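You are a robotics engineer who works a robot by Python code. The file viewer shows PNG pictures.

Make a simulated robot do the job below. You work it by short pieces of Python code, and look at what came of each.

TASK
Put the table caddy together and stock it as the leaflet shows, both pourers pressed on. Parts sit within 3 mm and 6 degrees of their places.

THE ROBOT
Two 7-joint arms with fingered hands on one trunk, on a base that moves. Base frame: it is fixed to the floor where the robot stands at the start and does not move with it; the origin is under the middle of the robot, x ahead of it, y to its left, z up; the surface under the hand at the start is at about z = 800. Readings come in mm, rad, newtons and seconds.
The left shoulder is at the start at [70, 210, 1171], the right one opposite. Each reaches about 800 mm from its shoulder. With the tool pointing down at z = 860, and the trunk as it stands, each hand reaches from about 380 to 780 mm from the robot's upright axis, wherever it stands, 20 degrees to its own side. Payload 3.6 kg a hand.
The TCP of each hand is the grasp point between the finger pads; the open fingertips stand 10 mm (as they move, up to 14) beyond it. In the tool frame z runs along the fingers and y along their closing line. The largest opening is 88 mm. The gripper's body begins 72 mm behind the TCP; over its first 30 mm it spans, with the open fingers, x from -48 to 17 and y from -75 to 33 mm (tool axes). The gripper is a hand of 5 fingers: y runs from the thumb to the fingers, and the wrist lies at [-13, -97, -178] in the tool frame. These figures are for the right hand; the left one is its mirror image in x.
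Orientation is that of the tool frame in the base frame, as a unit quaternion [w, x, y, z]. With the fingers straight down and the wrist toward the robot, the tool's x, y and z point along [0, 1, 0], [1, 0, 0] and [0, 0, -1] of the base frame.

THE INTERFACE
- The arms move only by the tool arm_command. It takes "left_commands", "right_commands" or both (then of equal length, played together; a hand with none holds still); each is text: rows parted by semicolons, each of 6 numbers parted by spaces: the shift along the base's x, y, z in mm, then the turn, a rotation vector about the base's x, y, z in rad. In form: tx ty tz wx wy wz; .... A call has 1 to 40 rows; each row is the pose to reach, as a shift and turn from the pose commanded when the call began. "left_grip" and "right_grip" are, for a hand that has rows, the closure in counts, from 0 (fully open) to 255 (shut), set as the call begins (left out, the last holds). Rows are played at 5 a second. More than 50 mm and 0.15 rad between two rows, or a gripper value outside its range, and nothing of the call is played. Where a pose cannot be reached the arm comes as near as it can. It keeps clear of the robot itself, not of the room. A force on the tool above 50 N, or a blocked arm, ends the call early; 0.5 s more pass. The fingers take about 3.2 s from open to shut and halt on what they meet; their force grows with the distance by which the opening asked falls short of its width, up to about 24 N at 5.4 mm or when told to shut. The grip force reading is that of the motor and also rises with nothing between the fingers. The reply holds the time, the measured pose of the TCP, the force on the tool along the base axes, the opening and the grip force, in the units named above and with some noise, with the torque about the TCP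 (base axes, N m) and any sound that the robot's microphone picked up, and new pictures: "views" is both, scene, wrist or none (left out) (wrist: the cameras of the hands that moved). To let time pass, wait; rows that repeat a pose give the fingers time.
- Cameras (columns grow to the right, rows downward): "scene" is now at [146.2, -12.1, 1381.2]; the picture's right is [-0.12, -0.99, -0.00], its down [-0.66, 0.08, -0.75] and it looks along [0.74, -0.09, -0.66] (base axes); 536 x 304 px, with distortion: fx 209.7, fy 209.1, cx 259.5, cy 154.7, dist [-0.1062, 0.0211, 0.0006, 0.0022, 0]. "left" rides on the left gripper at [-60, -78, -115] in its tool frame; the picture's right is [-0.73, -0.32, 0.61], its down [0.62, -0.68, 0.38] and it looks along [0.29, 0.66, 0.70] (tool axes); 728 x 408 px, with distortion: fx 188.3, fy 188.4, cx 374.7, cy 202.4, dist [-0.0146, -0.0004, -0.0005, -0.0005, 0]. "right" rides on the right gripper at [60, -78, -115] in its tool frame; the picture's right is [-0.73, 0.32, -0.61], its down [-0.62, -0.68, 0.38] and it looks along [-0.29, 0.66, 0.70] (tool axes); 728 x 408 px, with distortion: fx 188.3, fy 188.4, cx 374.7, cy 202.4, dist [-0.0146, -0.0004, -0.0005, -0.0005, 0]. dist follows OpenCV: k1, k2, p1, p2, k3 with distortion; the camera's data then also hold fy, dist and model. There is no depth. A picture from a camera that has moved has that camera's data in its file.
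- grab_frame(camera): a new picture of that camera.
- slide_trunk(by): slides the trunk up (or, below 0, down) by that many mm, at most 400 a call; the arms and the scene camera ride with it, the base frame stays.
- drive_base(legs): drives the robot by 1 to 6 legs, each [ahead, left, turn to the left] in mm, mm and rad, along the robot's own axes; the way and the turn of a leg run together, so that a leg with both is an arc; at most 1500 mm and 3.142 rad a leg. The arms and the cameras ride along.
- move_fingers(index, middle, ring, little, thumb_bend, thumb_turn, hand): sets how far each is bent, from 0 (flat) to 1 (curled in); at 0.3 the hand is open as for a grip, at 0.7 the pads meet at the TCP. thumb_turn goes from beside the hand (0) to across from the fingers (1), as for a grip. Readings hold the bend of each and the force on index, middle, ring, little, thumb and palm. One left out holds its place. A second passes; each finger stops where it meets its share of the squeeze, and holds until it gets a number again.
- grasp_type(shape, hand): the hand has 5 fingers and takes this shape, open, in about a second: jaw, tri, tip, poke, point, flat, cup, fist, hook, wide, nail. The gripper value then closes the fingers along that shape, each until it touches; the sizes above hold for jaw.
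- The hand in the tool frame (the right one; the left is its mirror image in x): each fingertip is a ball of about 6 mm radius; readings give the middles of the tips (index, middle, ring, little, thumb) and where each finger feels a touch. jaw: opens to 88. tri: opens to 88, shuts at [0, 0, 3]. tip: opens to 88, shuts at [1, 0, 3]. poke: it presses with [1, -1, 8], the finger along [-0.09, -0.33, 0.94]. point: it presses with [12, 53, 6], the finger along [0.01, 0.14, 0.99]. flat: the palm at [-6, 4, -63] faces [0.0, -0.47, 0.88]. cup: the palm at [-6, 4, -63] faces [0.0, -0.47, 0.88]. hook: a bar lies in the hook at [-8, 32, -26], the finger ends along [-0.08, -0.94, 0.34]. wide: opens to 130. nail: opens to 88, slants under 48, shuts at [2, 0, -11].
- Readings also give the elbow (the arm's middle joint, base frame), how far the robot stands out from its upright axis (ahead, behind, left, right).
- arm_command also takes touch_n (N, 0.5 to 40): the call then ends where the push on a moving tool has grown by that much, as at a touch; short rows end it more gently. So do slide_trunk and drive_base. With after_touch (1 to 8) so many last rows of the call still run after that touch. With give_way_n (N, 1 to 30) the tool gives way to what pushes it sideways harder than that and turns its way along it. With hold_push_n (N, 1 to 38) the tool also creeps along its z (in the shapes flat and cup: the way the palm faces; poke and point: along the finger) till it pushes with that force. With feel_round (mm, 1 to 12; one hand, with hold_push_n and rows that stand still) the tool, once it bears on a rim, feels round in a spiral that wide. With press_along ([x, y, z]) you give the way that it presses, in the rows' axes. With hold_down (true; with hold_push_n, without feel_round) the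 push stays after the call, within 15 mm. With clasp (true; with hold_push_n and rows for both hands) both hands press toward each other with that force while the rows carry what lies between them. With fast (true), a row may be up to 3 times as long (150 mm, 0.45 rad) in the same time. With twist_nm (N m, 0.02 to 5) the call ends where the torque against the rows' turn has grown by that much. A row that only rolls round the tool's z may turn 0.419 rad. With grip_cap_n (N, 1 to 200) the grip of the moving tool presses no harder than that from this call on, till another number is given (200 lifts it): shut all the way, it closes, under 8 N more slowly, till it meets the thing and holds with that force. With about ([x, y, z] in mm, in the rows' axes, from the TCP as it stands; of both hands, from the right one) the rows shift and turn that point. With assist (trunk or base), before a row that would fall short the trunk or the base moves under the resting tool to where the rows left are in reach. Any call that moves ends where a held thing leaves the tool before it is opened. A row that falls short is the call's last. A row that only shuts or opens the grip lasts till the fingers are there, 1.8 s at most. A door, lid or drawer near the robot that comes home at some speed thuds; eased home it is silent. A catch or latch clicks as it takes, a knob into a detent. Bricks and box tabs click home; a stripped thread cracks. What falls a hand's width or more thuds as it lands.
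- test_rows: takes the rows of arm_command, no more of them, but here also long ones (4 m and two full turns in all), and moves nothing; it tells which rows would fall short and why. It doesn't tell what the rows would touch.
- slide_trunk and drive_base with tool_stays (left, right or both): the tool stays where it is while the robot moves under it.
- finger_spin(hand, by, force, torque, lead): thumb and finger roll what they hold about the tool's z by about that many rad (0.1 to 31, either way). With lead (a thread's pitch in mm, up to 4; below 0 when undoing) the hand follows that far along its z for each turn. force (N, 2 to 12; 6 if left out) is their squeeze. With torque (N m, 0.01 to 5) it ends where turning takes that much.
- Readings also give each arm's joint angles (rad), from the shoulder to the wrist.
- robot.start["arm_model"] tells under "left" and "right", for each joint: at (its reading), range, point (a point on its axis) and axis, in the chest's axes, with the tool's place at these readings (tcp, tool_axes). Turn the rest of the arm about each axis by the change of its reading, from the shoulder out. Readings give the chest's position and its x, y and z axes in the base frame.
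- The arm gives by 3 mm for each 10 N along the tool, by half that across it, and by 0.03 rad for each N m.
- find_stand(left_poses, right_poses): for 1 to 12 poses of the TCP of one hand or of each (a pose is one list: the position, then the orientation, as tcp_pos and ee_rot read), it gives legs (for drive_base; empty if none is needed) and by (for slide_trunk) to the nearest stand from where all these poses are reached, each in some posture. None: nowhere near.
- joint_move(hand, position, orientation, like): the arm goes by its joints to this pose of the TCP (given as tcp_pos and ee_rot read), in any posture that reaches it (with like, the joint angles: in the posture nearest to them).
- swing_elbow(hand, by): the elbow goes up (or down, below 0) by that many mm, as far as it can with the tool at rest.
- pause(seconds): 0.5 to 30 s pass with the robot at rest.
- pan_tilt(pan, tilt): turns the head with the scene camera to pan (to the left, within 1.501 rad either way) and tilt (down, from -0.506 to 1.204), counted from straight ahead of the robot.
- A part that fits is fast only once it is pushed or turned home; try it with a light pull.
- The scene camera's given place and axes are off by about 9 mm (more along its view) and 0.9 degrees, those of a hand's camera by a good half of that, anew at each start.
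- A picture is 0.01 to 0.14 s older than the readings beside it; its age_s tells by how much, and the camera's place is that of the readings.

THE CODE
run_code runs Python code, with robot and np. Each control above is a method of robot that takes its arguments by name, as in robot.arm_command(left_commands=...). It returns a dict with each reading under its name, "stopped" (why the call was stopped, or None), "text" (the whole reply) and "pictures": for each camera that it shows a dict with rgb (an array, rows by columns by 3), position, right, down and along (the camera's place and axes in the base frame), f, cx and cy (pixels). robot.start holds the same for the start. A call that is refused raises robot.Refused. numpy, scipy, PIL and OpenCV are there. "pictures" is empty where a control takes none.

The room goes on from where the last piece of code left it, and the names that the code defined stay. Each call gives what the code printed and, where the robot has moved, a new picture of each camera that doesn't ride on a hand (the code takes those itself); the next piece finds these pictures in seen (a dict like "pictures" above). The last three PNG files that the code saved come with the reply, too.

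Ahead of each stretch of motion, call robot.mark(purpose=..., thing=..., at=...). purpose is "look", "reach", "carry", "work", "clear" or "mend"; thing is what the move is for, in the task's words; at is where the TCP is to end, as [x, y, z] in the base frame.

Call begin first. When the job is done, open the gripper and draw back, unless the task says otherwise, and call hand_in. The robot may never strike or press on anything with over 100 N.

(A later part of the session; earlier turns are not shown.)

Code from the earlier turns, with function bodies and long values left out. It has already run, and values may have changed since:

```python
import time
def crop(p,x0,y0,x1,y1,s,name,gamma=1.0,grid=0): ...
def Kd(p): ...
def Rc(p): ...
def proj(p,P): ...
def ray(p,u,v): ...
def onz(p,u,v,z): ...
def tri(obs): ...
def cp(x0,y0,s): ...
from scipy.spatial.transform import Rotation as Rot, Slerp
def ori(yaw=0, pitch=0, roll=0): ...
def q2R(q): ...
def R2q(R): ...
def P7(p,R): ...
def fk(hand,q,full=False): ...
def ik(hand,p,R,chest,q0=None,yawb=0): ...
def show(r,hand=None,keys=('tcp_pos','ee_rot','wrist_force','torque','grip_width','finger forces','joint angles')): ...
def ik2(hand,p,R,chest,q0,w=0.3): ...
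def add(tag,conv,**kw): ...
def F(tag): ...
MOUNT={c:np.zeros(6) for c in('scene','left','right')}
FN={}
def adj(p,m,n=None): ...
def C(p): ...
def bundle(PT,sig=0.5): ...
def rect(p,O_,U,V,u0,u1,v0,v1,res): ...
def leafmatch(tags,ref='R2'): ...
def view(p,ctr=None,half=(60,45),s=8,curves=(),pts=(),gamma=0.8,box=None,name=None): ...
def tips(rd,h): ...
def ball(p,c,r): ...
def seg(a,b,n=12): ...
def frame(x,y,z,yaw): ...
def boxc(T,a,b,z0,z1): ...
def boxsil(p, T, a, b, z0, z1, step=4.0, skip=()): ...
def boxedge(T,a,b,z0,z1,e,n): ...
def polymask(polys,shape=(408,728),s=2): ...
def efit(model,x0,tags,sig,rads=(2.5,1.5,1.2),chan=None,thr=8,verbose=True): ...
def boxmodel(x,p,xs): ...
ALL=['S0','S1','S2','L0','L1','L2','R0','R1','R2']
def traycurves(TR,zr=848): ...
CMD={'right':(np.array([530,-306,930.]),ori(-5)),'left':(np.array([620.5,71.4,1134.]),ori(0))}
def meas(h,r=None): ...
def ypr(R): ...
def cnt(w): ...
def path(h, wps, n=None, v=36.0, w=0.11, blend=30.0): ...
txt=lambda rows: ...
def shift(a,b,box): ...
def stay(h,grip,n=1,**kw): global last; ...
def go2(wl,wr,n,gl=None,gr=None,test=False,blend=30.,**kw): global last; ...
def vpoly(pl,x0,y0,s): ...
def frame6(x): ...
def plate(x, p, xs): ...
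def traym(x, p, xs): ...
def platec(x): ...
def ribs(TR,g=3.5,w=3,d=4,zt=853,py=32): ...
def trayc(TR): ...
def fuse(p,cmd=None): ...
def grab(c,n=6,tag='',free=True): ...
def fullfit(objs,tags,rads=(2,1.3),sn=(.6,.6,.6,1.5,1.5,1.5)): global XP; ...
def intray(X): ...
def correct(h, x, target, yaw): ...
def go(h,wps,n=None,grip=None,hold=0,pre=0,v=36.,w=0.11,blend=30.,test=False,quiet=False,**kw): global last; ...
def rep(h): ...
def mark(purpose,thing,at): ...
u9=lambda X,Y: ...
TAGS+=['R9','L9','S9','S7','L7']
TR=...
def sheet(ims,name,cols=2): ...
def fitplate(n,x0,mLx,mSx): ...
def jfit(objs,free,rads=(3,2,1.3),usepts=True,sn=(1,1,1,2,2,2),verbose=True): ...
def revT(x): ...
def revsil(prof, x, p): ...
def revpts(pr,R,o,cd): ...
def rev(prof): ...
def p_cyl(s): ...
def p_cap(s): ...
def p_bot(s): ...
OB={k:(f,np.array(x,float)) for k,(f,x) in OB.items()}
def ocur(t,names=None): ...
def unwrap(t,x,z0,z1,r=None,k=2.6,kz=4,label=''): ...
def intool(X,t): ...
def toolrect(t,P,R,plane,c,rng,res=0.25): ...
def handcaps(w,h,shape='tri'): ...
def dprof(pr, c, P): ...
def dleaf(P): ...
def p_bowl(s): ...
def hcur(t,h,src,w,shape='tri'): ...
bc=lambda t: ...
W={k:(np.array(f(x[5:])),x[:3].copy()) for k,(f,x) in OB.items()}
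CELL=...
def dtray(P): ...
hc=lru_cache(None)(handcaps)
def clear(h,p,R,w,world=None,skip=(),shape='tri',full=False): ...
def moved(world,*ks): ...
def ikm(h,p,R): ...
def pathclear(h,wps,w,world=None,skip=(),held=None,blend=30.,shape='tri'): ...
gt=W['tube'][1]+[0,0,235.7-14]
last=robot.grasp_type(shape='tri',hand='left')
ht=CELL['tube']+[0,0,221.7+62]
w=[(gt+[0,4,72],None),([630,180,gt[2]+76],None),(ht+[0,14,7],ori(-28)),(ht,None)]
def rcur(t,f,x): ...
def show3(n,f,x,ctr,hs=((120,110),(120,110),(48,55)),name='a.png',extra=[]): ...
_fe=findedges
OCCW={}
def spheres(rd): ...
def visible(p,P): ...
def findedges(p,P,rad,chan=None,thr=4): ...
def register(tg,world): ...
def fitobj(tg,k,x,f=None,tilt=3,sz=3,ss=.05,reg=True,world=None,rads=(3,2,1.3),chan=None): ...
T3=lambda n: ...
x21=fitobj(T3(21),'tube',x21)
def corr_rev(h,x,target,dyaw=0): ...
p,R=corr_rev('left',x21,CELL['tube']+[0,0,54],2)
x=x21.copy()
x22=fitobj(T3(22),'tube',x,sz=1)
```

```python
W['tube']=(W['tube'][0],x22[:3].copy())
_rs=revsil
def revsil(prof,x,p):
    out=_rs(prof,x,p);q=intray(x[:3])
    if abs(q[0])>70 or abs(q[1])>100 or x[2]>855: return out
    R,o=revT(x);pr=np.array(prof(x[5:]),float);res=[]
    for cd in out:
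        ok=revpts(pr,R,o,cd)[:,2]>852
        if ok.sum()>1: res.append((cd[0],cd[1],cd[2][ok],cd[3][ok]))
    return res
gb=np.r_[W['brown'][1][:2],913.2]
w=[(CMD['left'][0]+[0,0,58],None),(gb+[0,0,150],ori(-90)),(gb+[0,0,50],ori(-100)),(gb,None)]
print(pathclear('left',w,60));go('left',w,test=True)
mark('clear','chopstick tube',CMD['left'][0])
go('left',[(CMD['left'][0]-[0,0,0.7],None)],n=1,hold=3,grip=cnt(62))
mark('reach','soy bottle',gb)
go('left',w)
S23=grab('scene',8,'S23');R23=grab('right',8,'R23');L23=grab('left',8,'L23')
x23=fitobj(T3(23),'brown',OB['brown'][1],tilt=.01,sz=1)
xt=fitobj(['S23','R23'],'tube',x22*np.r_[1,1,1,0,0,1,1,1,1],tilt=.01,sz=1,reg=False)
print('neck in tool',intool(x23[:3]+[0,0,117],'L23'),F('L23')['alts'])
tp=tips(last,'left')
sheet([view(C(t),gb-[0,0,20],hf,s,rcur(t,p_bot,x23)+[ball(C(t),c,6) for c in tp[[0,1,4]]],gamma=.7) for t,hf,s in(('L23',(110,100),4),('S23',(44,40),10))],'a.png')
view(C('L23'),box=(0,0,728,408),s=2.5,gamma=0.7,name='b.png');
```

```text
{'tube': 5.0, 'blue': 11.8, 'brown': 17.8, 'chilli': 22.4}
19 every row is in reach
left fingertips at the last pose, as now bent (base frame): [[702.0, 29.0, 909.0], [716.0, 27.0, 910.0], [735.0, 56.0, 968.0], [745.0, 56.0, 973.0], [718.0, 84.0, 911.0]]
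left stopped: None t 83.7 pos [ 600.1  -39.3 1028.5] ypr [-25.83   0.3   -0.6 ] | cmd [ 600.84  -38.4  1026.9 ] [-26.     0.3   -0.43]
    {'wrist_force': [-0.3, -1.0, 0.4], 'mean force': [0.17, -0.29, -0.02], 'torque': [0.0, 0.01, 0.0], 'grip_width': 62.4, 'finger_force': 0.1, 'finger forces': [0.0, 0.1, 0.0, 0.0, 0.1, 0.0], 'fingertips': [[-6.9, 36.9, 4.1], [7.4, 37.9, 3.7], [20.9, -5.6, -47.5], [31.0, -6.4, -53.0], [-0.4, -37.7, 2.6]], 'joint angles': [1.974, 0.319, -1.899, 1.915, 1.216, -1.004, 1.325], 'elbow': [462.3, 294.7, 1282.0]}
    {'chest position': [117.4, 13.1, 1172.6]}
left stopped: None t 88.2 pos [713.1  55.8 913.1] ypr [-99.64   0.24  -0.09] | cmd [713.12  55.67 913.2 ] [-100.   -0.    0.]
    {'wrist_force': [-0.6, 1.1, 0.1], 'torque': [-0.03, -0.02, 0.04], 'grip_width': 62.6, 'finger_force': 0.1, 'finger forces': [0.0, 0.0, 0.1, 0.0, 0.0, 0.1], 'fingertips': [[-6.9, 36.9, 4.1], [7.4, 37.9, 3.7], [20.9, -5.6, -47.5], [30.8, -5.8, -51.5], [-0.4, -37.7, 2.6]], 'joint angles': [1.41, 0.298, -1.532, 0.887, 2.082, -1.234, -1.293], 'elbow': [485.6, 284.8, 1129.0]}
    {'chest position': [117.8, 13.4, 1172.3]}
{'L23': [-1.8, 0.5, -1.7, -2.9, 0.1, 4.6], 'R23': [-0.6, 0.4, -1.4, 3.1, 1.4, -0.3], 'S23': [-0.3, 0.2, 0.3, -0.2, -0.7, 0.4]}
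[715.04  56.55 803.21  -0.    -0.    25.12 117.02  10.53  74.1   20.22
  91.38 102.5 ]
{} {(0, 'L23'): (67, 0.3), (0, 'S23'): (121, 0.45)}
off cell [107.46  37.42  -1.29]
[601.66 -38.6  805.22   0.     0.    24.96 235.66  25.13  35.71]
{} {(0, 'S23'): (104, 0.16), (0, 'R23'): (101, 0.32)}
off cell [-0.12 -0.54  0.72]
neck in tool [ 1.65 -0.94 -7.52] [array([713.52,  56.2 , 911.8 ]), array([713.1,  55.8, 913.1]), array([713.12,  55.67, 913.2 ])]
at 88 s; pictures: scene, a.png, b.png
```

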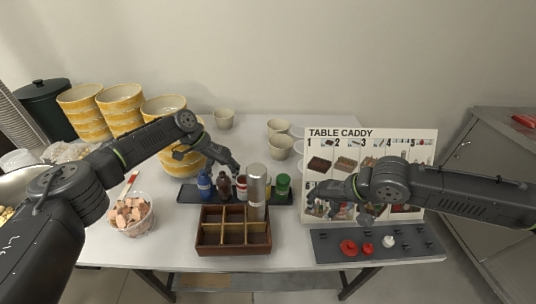

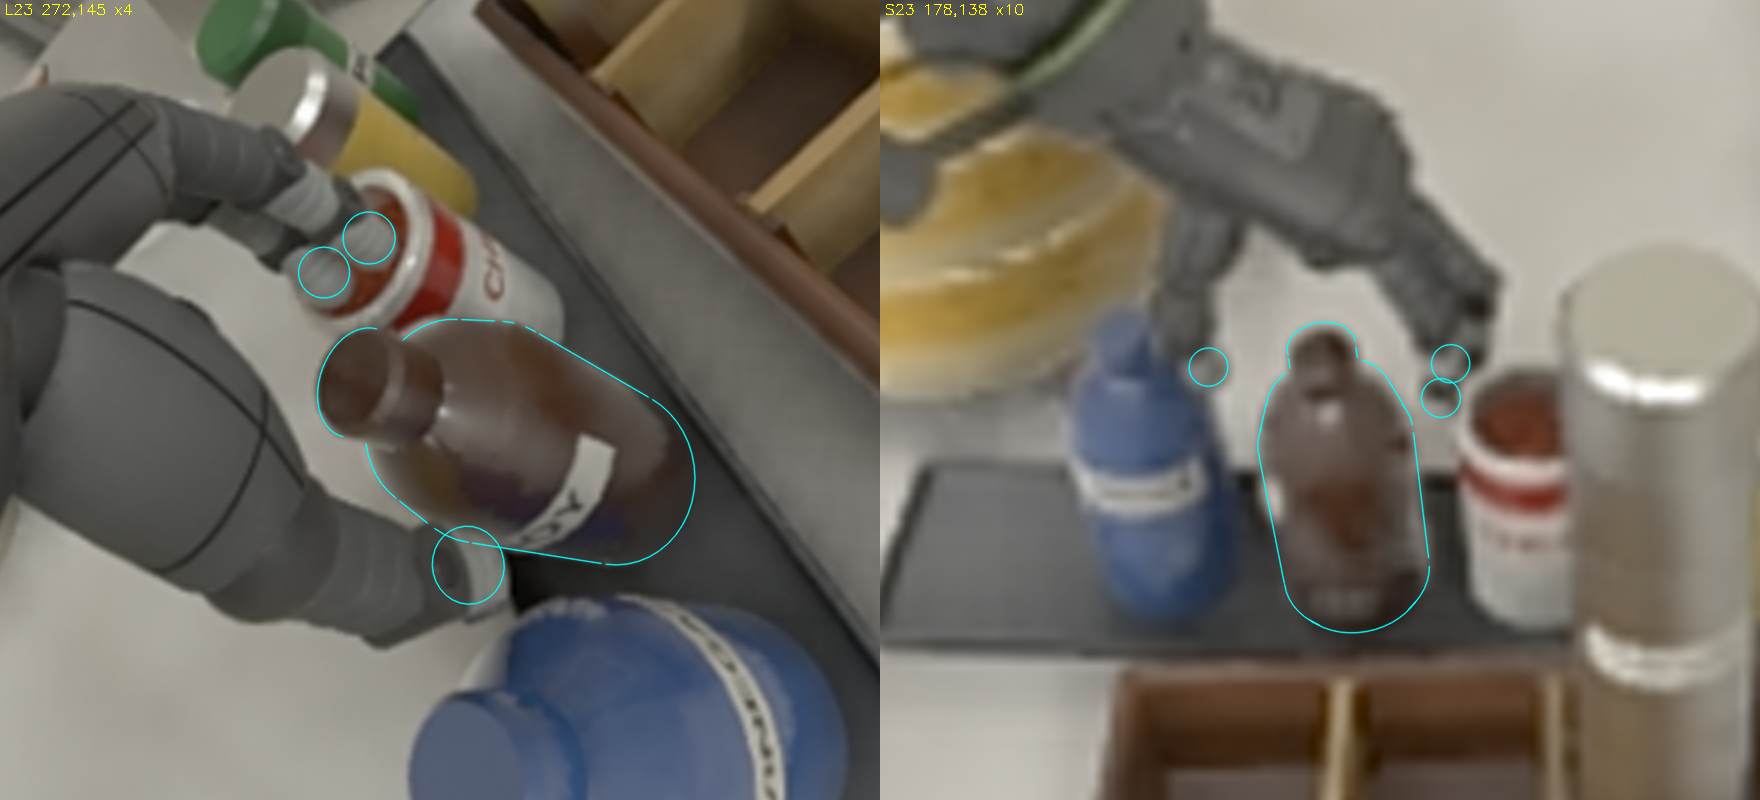

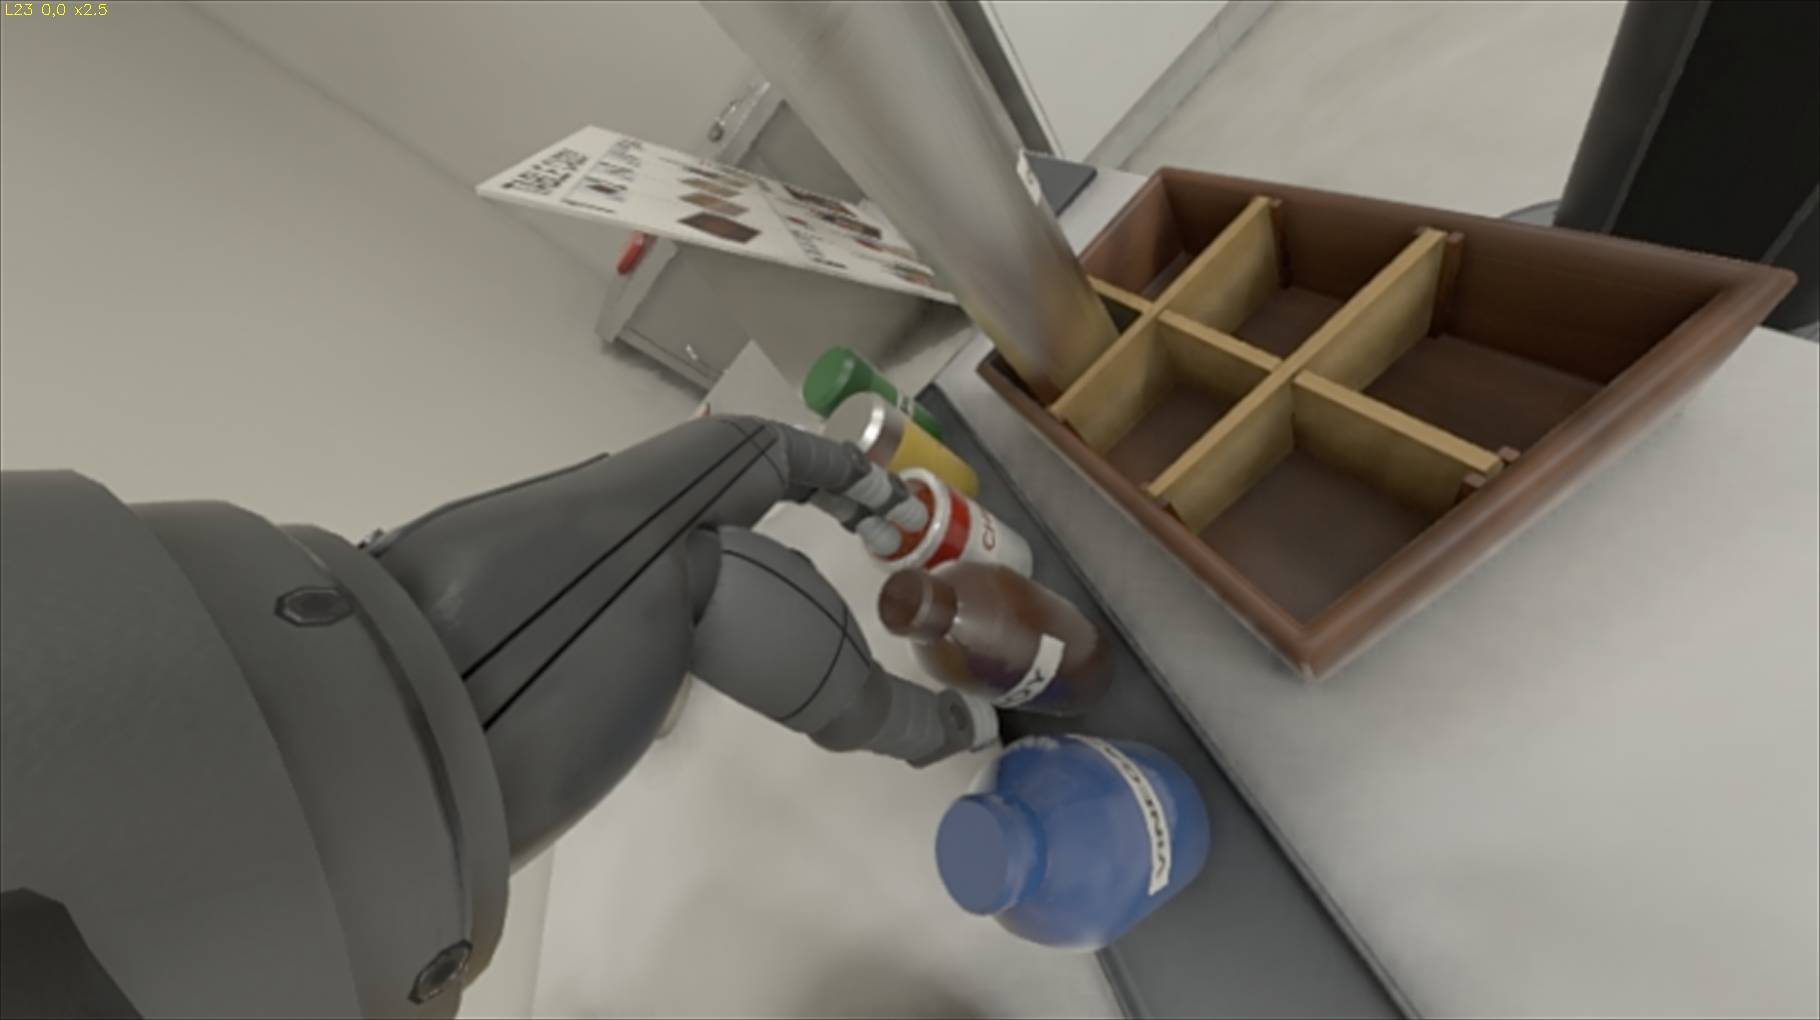

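```python
W['tube']=(W['tube'][0],xt[:3].copy())
def withocc(m,occ):
    def f(x,p,xs):
        OCCW.clear();OCCW.update(occ(p['tag']));return m(x,p,xs)
    return f
W0={k:(np.array(f(x[5:])),x[:3].copy()) for k,(f,x) in OB.items()}
def occ_for(skip):
    def o(tag):
        n=int(tag[1:]);w=dict(W0)
        if n>=21: w['tube']=(w['tube'][0],(x21 if n==21 else xt)[:3])
        w.pop(skip,None);return w
    return o
for t in('L19','L21','L23','S19','S21','S23','R19','R21','R23'): FN[t]=np.zeros(6)
leafmatch(['R19','S19','R7','R13'])
NEW=['L19','L21','L23','S19','S23','R19','R14']
TAGS2=TAGS+NEW+['R7','R13']
t0=time.time()
objs=[dict(model=withocc(traym,occ_for(None)),x=TR,sig=[9,9,5,3,3,9,9,2],tags=ALL+['R5','L5','S5','R9','L9','S9','L7','S7']+NEW)]
ex={'blue':['R5','L19','L21','L23','R19'],'brown':['R5','R9','L19','L23','R19'],'green':['R2','L19','L21','L23'],'yellow':['R2','R14','L19','L21','R19']}
for k in ex: objs.append(dict(model=withocc(rev(OB[k][0]),occ_for(k)),x=OB[k][1],sig=[9,9,9,.01,.01]+[1]*(len(OB[k][1])-5),tags=['S0','S7','L0','L1','L7','R0','R1']+ex[k]))
out=fullfit(objs,TAGS2,rads=(3,1.5));print(time.time()-t0)
```

```text
{'R19': 6, 'S19': 25, 'R7': 3, 'R13': 2}
scene [  6.69  -3.55  -8.04  -1.07   6.78 -12.94]
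left [ 7.83 -2.44  1.9  -0.57  2.18  5.72]
right [-0.84 -2.54 -2.42  4.75  1.13 -4.23]
S0 [-0.04 -0.03  0.04  0.14  0.22 -0.96] 0.17
S1 [ 0.15  0.16  0.39 -0.54 -0.01 -0.85] 0.22
S2 [-0.08  0.16  0.21 -0.17  0.1  -1.25] 0.23
L0 [-0.12 -0.08 -0.3  -0.92 -0.57  1.36] 0.18
L1 [ 0.81 -0.01  0.58  0.24  0.02 -0.11] 0.28
L2 [ 0.52  0.18  0.42 -0.31  1.18  0.54] 0.16
R0 [-0.43 -0.41 -0.06  0.05  0.38 -0.76] 0.28
R1 [-0.33 -0.23  0.55 -0.98  0.75 -2.19] 0.3
R2 [ 0.98  1.44 -0.68  0.38 -3.04  1.65] 0.38
R3 [-1.19 -1.11  0.08  0.79  0.91 -0.89] 0.22
R5 [-0.12  0.44 -0.54  0.25 -0.88 -2.28] 0.37
L5 [-0.18 -0.79  0.07  0.91  0.19 -1.41] 0.32
S5 [ 0.16  0.07  0.69  0.12 -0.81 -0.58] 0.28
S3 [-0.08 -0.    0.29  0.04 -0.78 -0.49] 0.13
R9 [-0.11  0.23  0.68  1.2   1.17  1.49] 0.29
L9 [-0.07 -0.22 -0.06 -0.02  0.04 -1.19] 0.16
S9 [-0.1  -0.29 -0.52  0.35  0.45  0.31] 0.29
S7 [ 0.26 -0.11 -0.03  0.03 -0.09  0.84] 0.2
L7 [-0.13  0.19  0.    0.42 -0.06  0.49] 0.22
L19 [-0.48 -0.27 -0.74  0.14 -0.9   0.5 ] 0.25
L21 [ 0.08  0.21  0.12 -0.41  0.47  0.31] 0.22
L23 [-0.12  0.69 -0.03 -0.09 -0.17  0.03] 0.36
S19 [ 0.01 -0.07 -1.23  0.18  1.72  2.58] 0.37
S23 [-0.19  0.05  0.1  -0.17 -0.6   0.06] 0.18
R19 [ 0.26 -0.4  -0.74 -1.48 -1.28 -0.59] 0.35
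R14 [-0.12 -0.24  0.39  0.68  0.8   2.58] 0.22
R7 [ 0.16 -0.18  0.1   0.11  0.32 -0.05] 0.2
R13 [ 0.86  0.36  0.18 -0.57  0.96  0.64] 0.29
[573.42  27.64  -3.43  69.39 101.26 798.05 853.35   7.39]
[728.45 119.84 801.06  -0.     0.    24.95 117.84  10.45  75.41  20.34
  92.26 103.84]
[713.33  56.31 801.16  -0.    -0.    24.94 117.61  10.34  73.78  20.37
  91.67 102.98]
[ 697.96 -135.94  802.73   -0.      0.     23.14   91.02   22.96   19.21]
[704.8  -75.22 803.03   0.     0.    23.15  91.08  23.28  17.71]
61.48225235939026
at 88 s; pictures: none, as the robot has not moved
```

```python
TR=out[0];TT=frame(TR[0],TR[1],0,TR[2])
CELL={k:TT([a*32,b*63.7,804.8]) for k,(a,b) in dict(blue=(1,1),brown=(1,0),tube=(1,-1),chilli=(-1,1),yellow=(-1,0),green=(-1,-1)).items()}
for k,x in zip(ex,out[1:]): OB[k]=(OB[k][0],x);W[k]=(np.array(OB[k][0](x[5:])),x[:3].copy())
def truetool(t):
    p=F(t);a=adj(p,MOUNT[p['cam']]);b=C(t);dR=Rot.from_matrix(Rc(b).T@Rc(a));P,R=p['tool']
    return b['position']+dR.apply(P-a['position']),dR*R
def intool(X,t):
    P,R=truetool(t);return R.inv().apply(np.array(X)-P)
x=OB['brown'][1];print(intool(x[:3]+[0,0,x[6]],'L23'),truetool('L23')[0])
sheet([view(C('L23'),gb-[0,0,20],(70,60),7,rcur('L23',p_bot,x),gamma=.6),unwrap('L23',x,40,85)],'a.png',1)
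```

```text
[-0.53  0.05 -6.23] [713.85  56.25 912.54]
at 88 s; pictures: a.png
```

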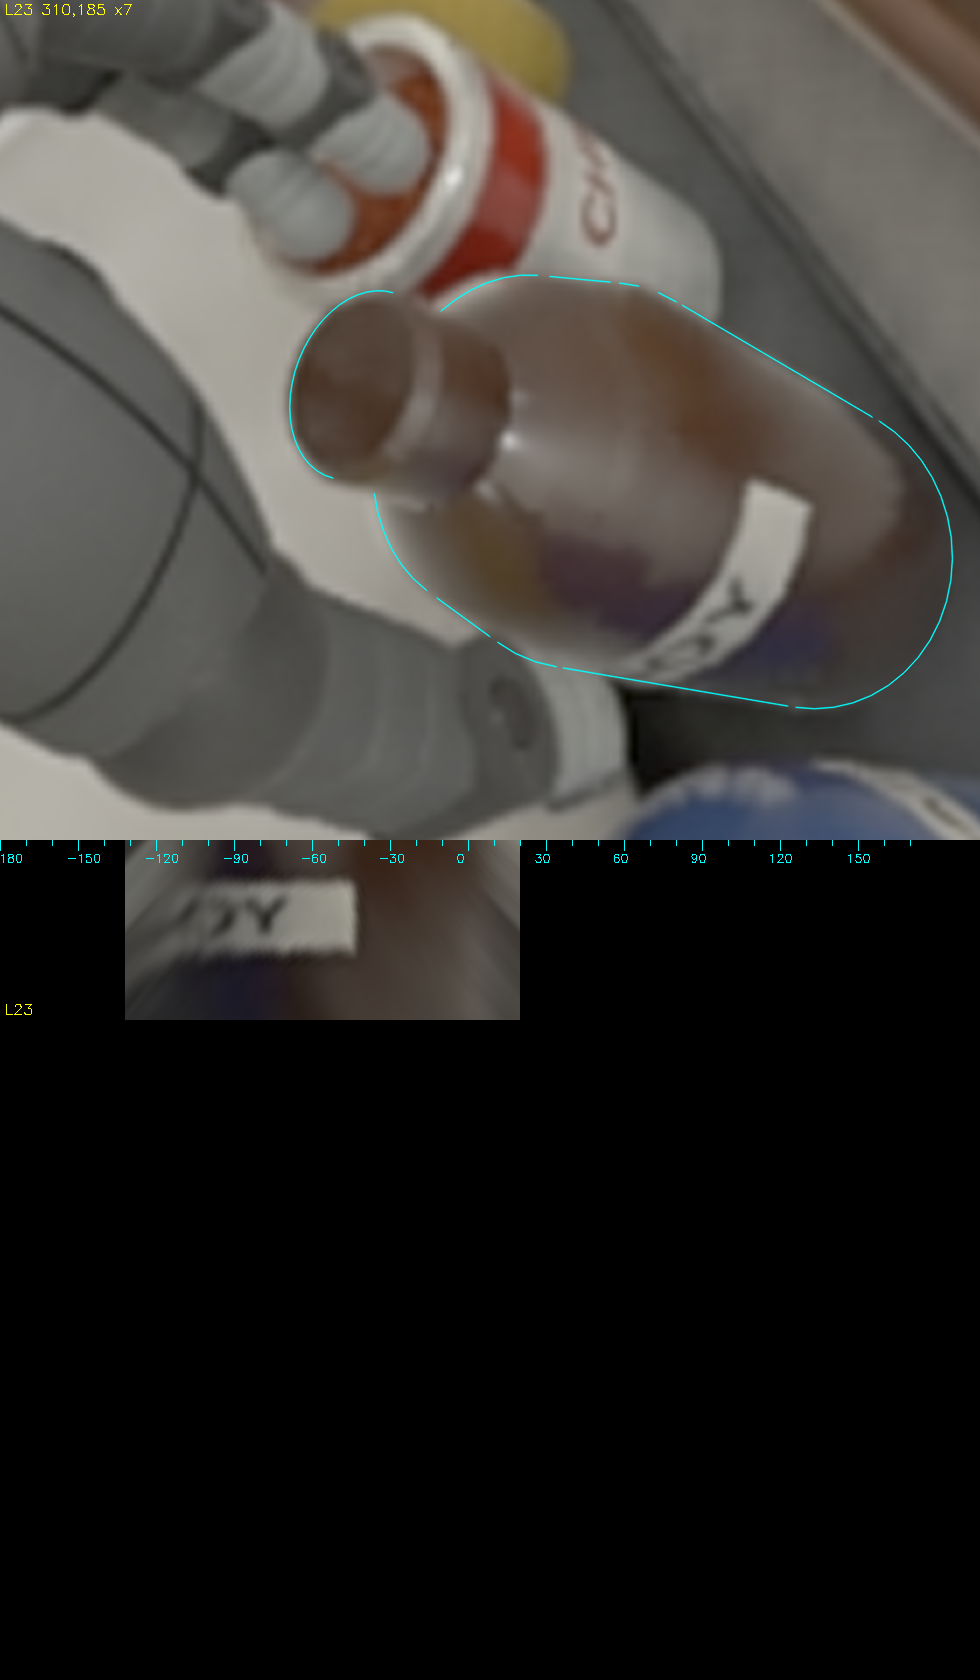

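```python
stay('left',255,grip_cap_n=16)
L24=grab('left',4,'L24');FN['L24']=FN['L23']
view(C('L24'),gb-[0,0,20],(80,65),7,rcur('L24',p_bot,x),gamma=.6,name='a.png')
hb=CELL['brown']+[0,0,112+62]
w=[(gb+[0,0,74],None),([640,62,gb[2]+76],ori(-40)),(hb+[0,6,6],ori(0)),(hb,None)]
print(pathclear('left',w,16,held='brown'));go('left',w,v=28,test=True)
```

```text
left stopped: None t 90.9 pos [713.3  55.8 914.1] ypr [-99.76   0.35  -0.08] | cmd [713.12  55.67 913.2 ] [-100.   -0.    0.]
    {'wrist_force': [-0.9, -0.3, 3.2], 'mean force': [-0.07, -0.51, 0.95], 'torque': [-0.07, 0.01, -0.06], 'grip_width': 14.1, 'finger_force': 9.6, 'finger forces': [3.1, 6.1, 0.0, 0.0, 7.7, 0.1], 'fingertips': [[-8.2, 10.9, 4.2], [7.9, 14.0, 3.4], [21.0, -6.6, -50.7], [30.7, -5.9, -55.3], [0.6, -17.5, 3.1]], 'touch': [[-4.8, 7.7, 5.0], [3.4, 13.0, 10.1], None, None, [1.6, -12.9, 2.7]], 'joint angles': [1.408, 0.302, -1.532, 0.892, 2.084, -1.232, -1.292], 'elbow': [480.0, 293.6, 1125.2]}
    {'chest position': [117.3, 13.2, 1172.4]}
{'blue': 29.3, 'held-blue': 15.4, 'held-chilli': 15.3, 'held-tray': 12.3, 'held-tube': 14.9, 'tube': 24.2}
22 every row is in reach
left fingertips at the last pose, as now bent (base frame): [[617.0, 18.0, 974.0], [620.0, 34.0, 974.0], [599.0, 47.0, 1028.0], [599.0, 57.0, 1034.0], [589.0, 26.0, 975.0]]
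at 91 s; pictures: scene, a.png
```

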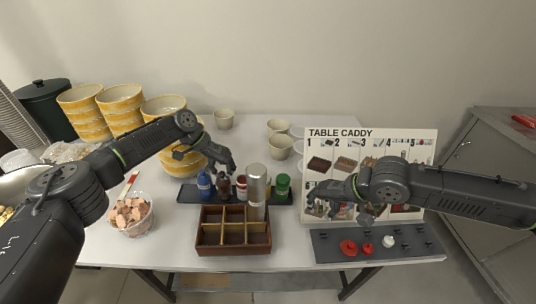

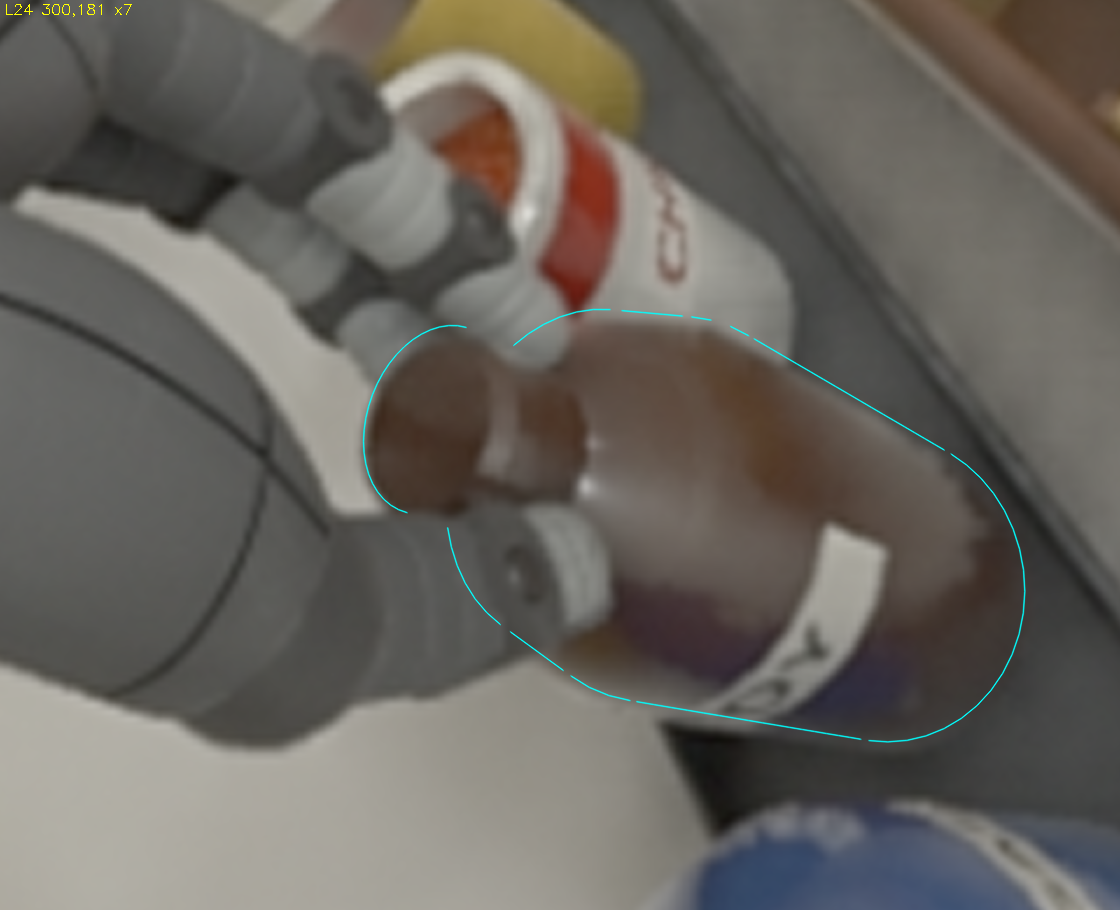

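```python
mark('carry','soy bottle',hb-[0,0,62])
go('left',[(gb+[0,0,9],None)],n=4)
L25=grab('left',4,'L25');FN['L25']=FN['L23'];S25=grab('scene',4,'S25')
x=OB['brown'][1].copy();x[2]+=8
sheet([view(C('L25'),gb-[0,0,10],(80,65),6,rcur('L25',p_bot,x),gamma=.6),view(C('S25'),gb-[0,0,20],(40,39),10,rcur('S25',p_bot,x),gamma=.6)],'a.png')
```

```text
left stopped: None t 92.4 pos [714.1  55.3 920.6] ypr [-99.76   0.23   0.02] | cmd [713.12  55.67 922.2 ] [-100.   -0.    0.]
    {'wrist_force': [0.0, 0.0, -2.7], 'torque': [0.01, -0.01, 0.0], 'grip_width': 12.3, 'finger_force': 16.1, 'finger forces': [9.1, 7.9, 0.0, 0.0, 14.7, 0.0], 'fingertips': [[-7.5, 11.5, 4.6], [8.7, 11.5, 2.5], [21.0, -3.4, -55.2], [30.2, -3.8, -59.0], [-0.5, -15.0, 3.0]], 'touch': [[-5.4, 7.7, 4.4], [6.5, 10.1, 6.0], None, None, [1.7, -11.4, 3.4]], 'joint angles': [1.421, 0.304, -1.525, 0.897, 2.08, -1.243, -1.279], 'elbow': [482.0, 286.6, 1128.8]}
    {'chest position': [118.3, 13.4, 1172.3]}
at 92 s; pictures: scene, a.png
```

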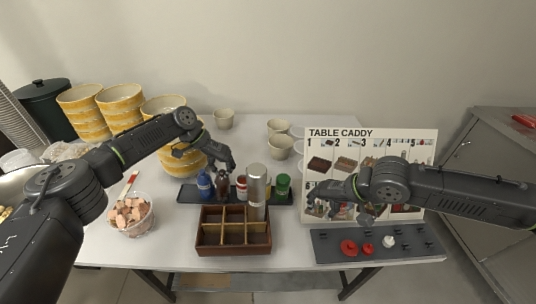

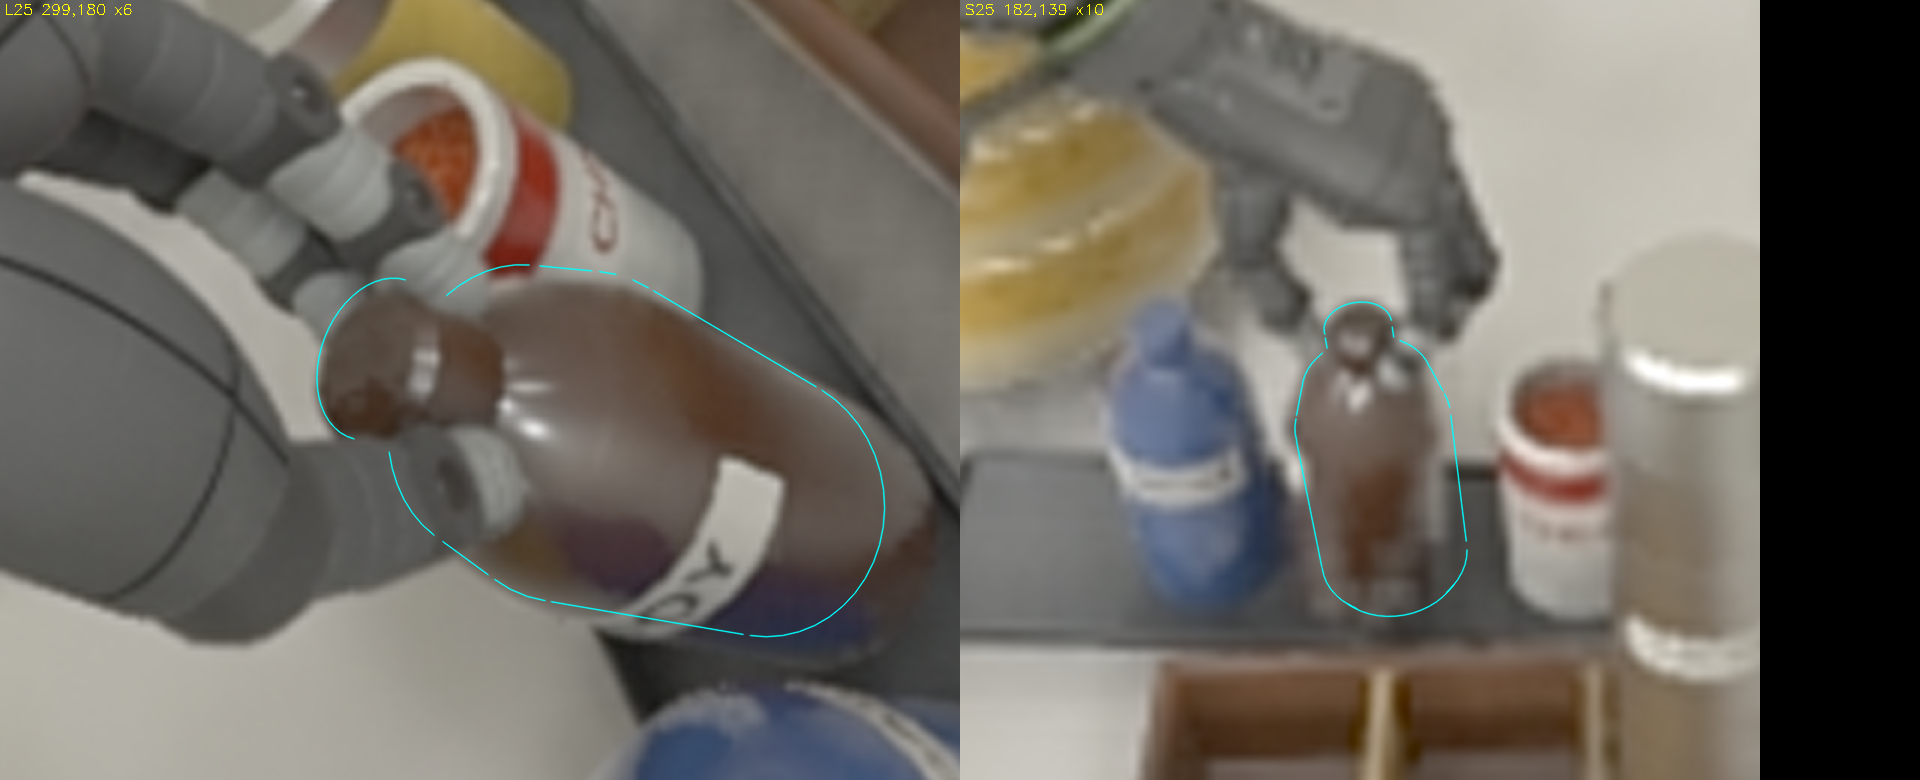

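```python
def tilted(x,top,tx,ty):
    x=x.copy();x[3:5]=tx,ty;x[:3]=np.array(top)-revT(x)[0][:,2]*x[6];return x
FN['S25']=FN['S23']
x25=fitobj(['L25','S25'],'brown',tilted(x,[713.3,57.5,926],3.5,3),reg=False,tilt=5,rads=(5,3,2,1.3))
top=x25[:3]+revT(x25)[0][:,2]*x25[6];print(top,intool(top,'L25'))
sheet([view(C('L25'),gb-[0,0,10],(80,65),6,rcur('L25',p_bot,x25),gamma=.6),view(C('S25'),gb-[0,0,20],(40,39),10,rcur('S25',p_bot,x25),gamma=.6),unwrap('L25',x25,40,85)],'a.png')
p1,R1_=corr_rev('left',x25,[713,56,878],0);p2,R2_=corr_rev('left',x25,[640,64,880],60);p3,R3_=corr_rev('left',x25,CELL['brown']+[0,0,60],100)
print(p3,ypr(R3_))
w=[(p1,R1_),(p2,R2_),(p3+[0,6,8],R3_),(p3,None)]
print(pathclear('left',w,16,skip=['brown']),clear('left',p3-[0,0,60],R3_,36,skip=['brown'],full=True));go('left',w,v=28,test=True)
```

```text
[709.33  66.6  808.89   5.2    2.7   24.93 117.61  10.33  73.78  20.37
  91.67 102.98]
{} {(0, 'L25'): (77, 0.24), (0, 'S25'): (93, 0.25)}
off cell [101.33  47.01   4.09]
[714.86  55.94 925.89] [ 0.67  0.07 -5.27]
[606.23  24.29 978.68] [-0.15  4.65  3.57]
{'tube': 18.0} {'tube': 15.9}
22 every row is in reach
left fingertips at the last pose, as now bent (base frame): [[618.0, 18.0, 975.0], [619.0, 33.0, 977.0], [598.0, 42.0, 1034.0], [597.0, 52.0, 1038.0], [592.0, 25.0, 974.0]]
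at 92 s; pictures: scene, a.png
```

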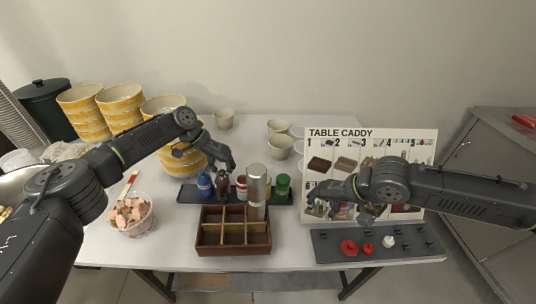

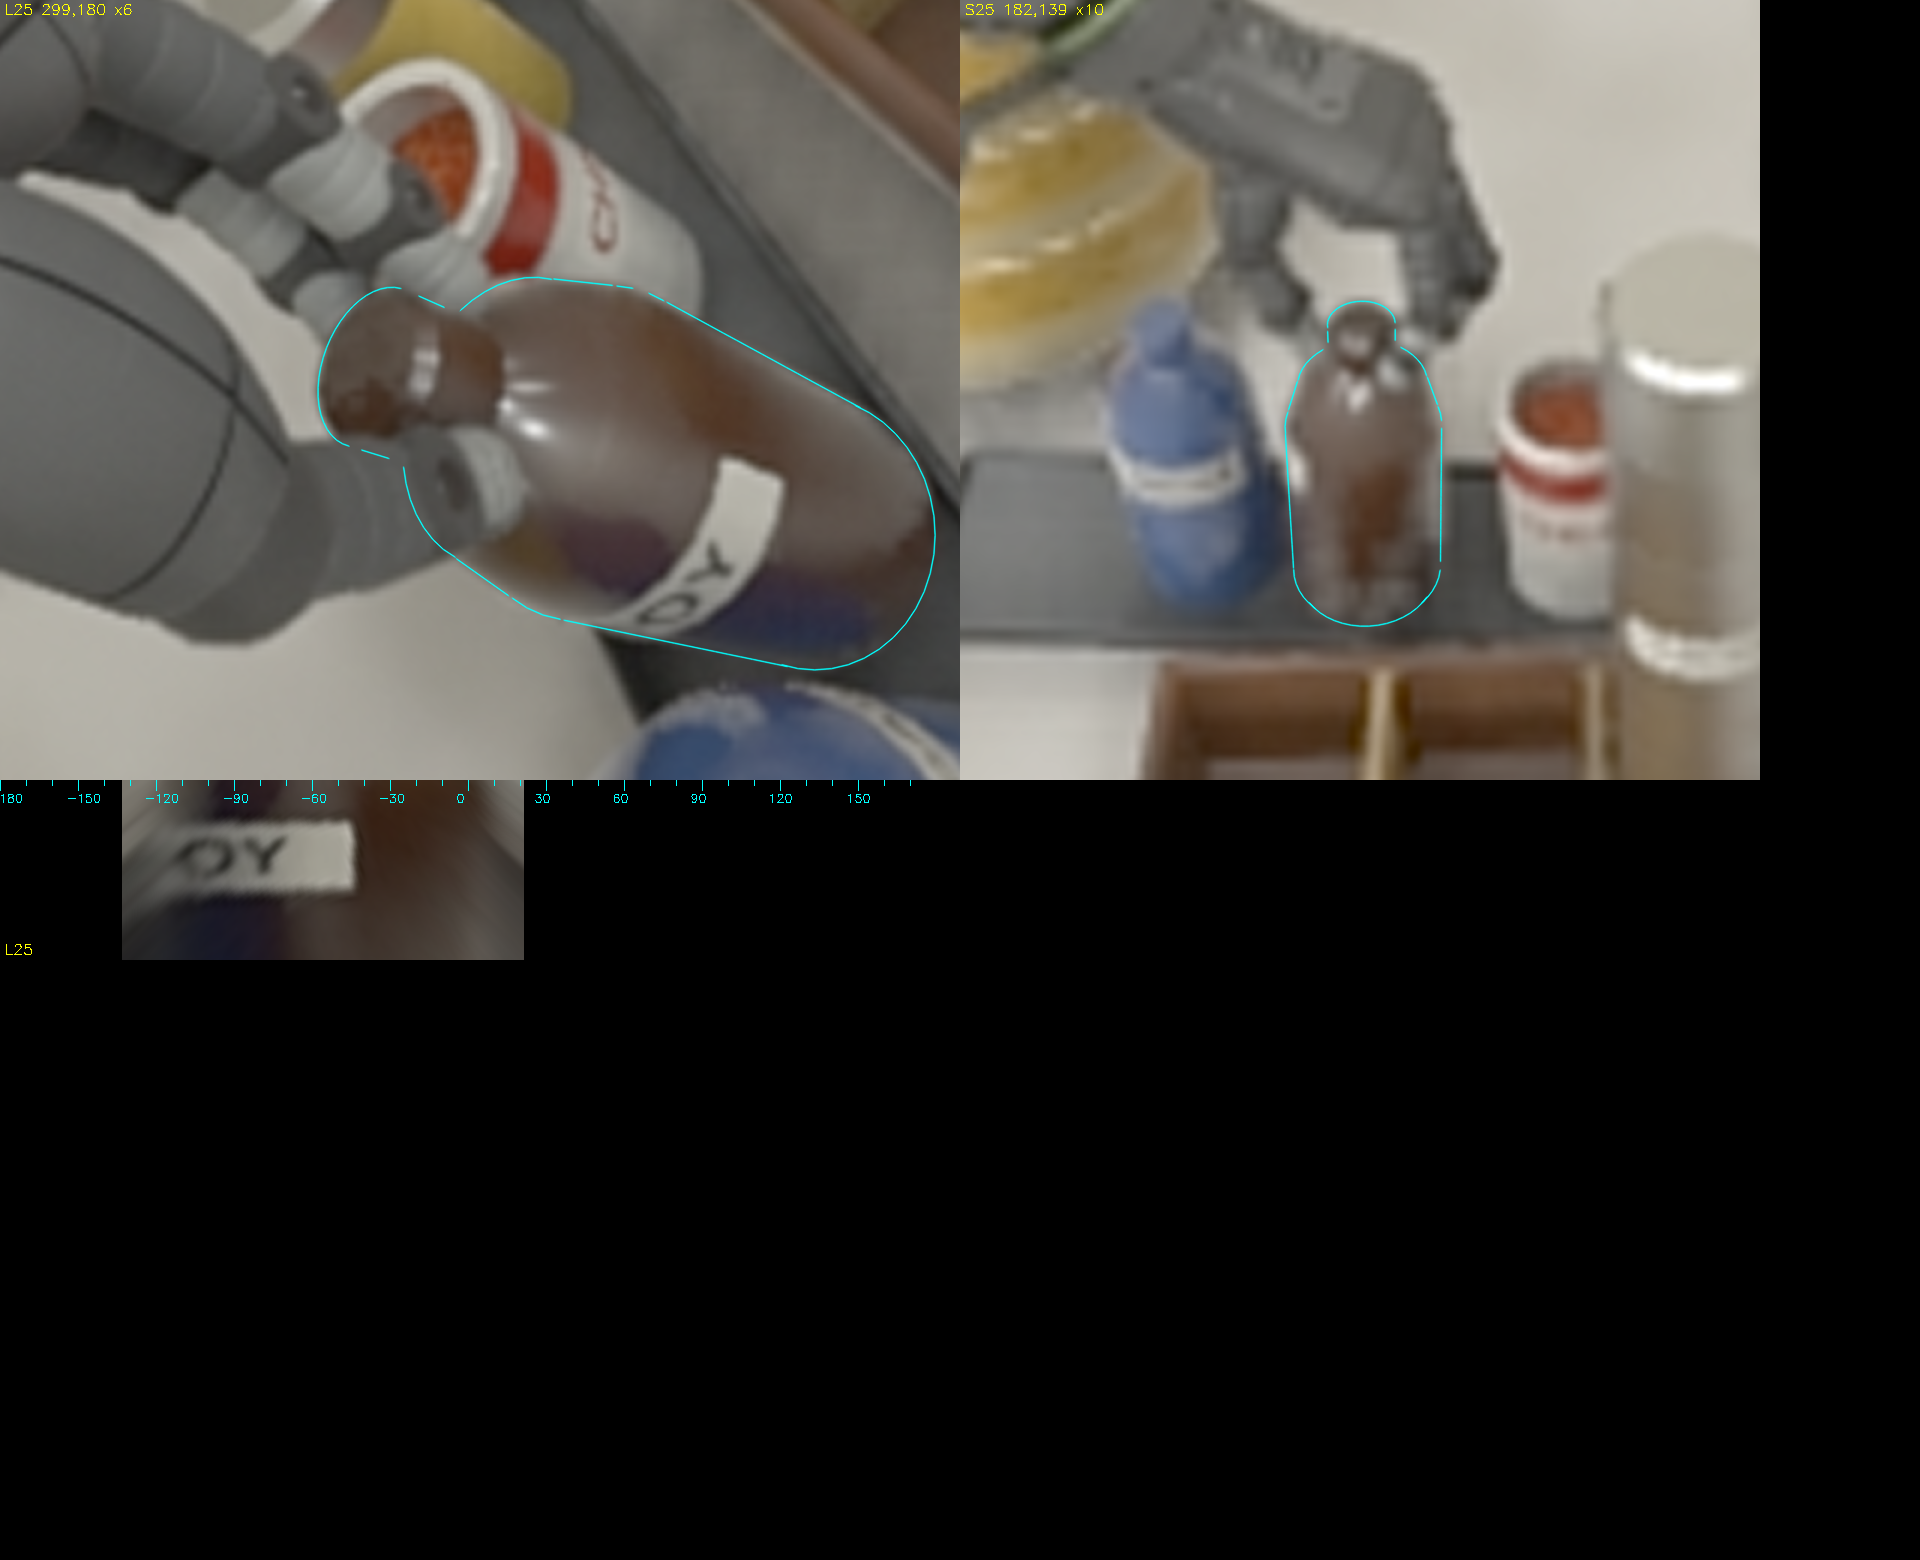

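```python
go('left',w,v=28)
def shots(n,k=8,free=True):
    for c,cn in zip('SRL',('scene','right','left')): grab(cn,k,c+str(n),free)
shots(26)
x=OB['brown'][1].copy();x[:3]=CELL['brown']+[0,0,60]
x26=fitobj(T3(26),'brown',x,rads=(5,3,2,1.3))
show3(26,p_bot,x26,x26[:3]+[0,0,50],hs=((100,90),(80,75),(44,40)))
sheet([unwrap(t,x26,42,80,k=4) for t in T3(26)],'b.png',1)
```

```text
left stopped: None t 97.3 pos [607.3  24.7 978.4] ypr [0.17 4.79 3.81] | cmd [606.23  24.29 978.68] [-0.15  4.65  3.57]
    {'wrist_force': [0.6, -0.2, -2.9], 'torque': [-0.04, 0.0, 0.0], 'grip_width': 12.1, 'finger_force': 16.0, 'finger forces': [8.7, 8.9, 0.1, 0.0, 15.3, 0.0], 'fingertips': [[-7.5, 11.5, 4.6], [8.7, 11.5, 2.5], [21.0, -3.4, -55.2], [30.2, -3.8, -59.0], [1.0, -14.9, 1.9]], 'touch': [[-4.3, 7.9, 2.6], [6.4, 10.4, 5.3], None, None, [1.0, -12.1, 1.9]], 'joint angles': [1.899, 0.321, -1.984, 2.023, 0.983, -1.347, 1.829], 'elbow': [471.5, 298.4, 1261.0]}
    {'chest position': [119.2, 13.2, 1173.1]}
{'L26': [-0.3, 0.6, 0.2, -1.0, -1.2, 0.0], 'R26': [-0.6, -0.6, -0.3, 0.9, 0.6, 0.6], 'S26': [-0.3, 0.2, 0.2, -0.2, -0.4, 0.1]}
[605.42  25.11 865.64  -0.79   1.11  24.98 117.61  10.34  73.78  20.38
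  91.67 102.98]
{} {(0, 'L26'): (83, 0.16), (0, 'R26'): (42, 0.43), (0, 'S26'): (51, 0.18)}
off cell [ 0.09 -0.62 60.84]
at 97 s; pictures: scene, a.png, b.png
```

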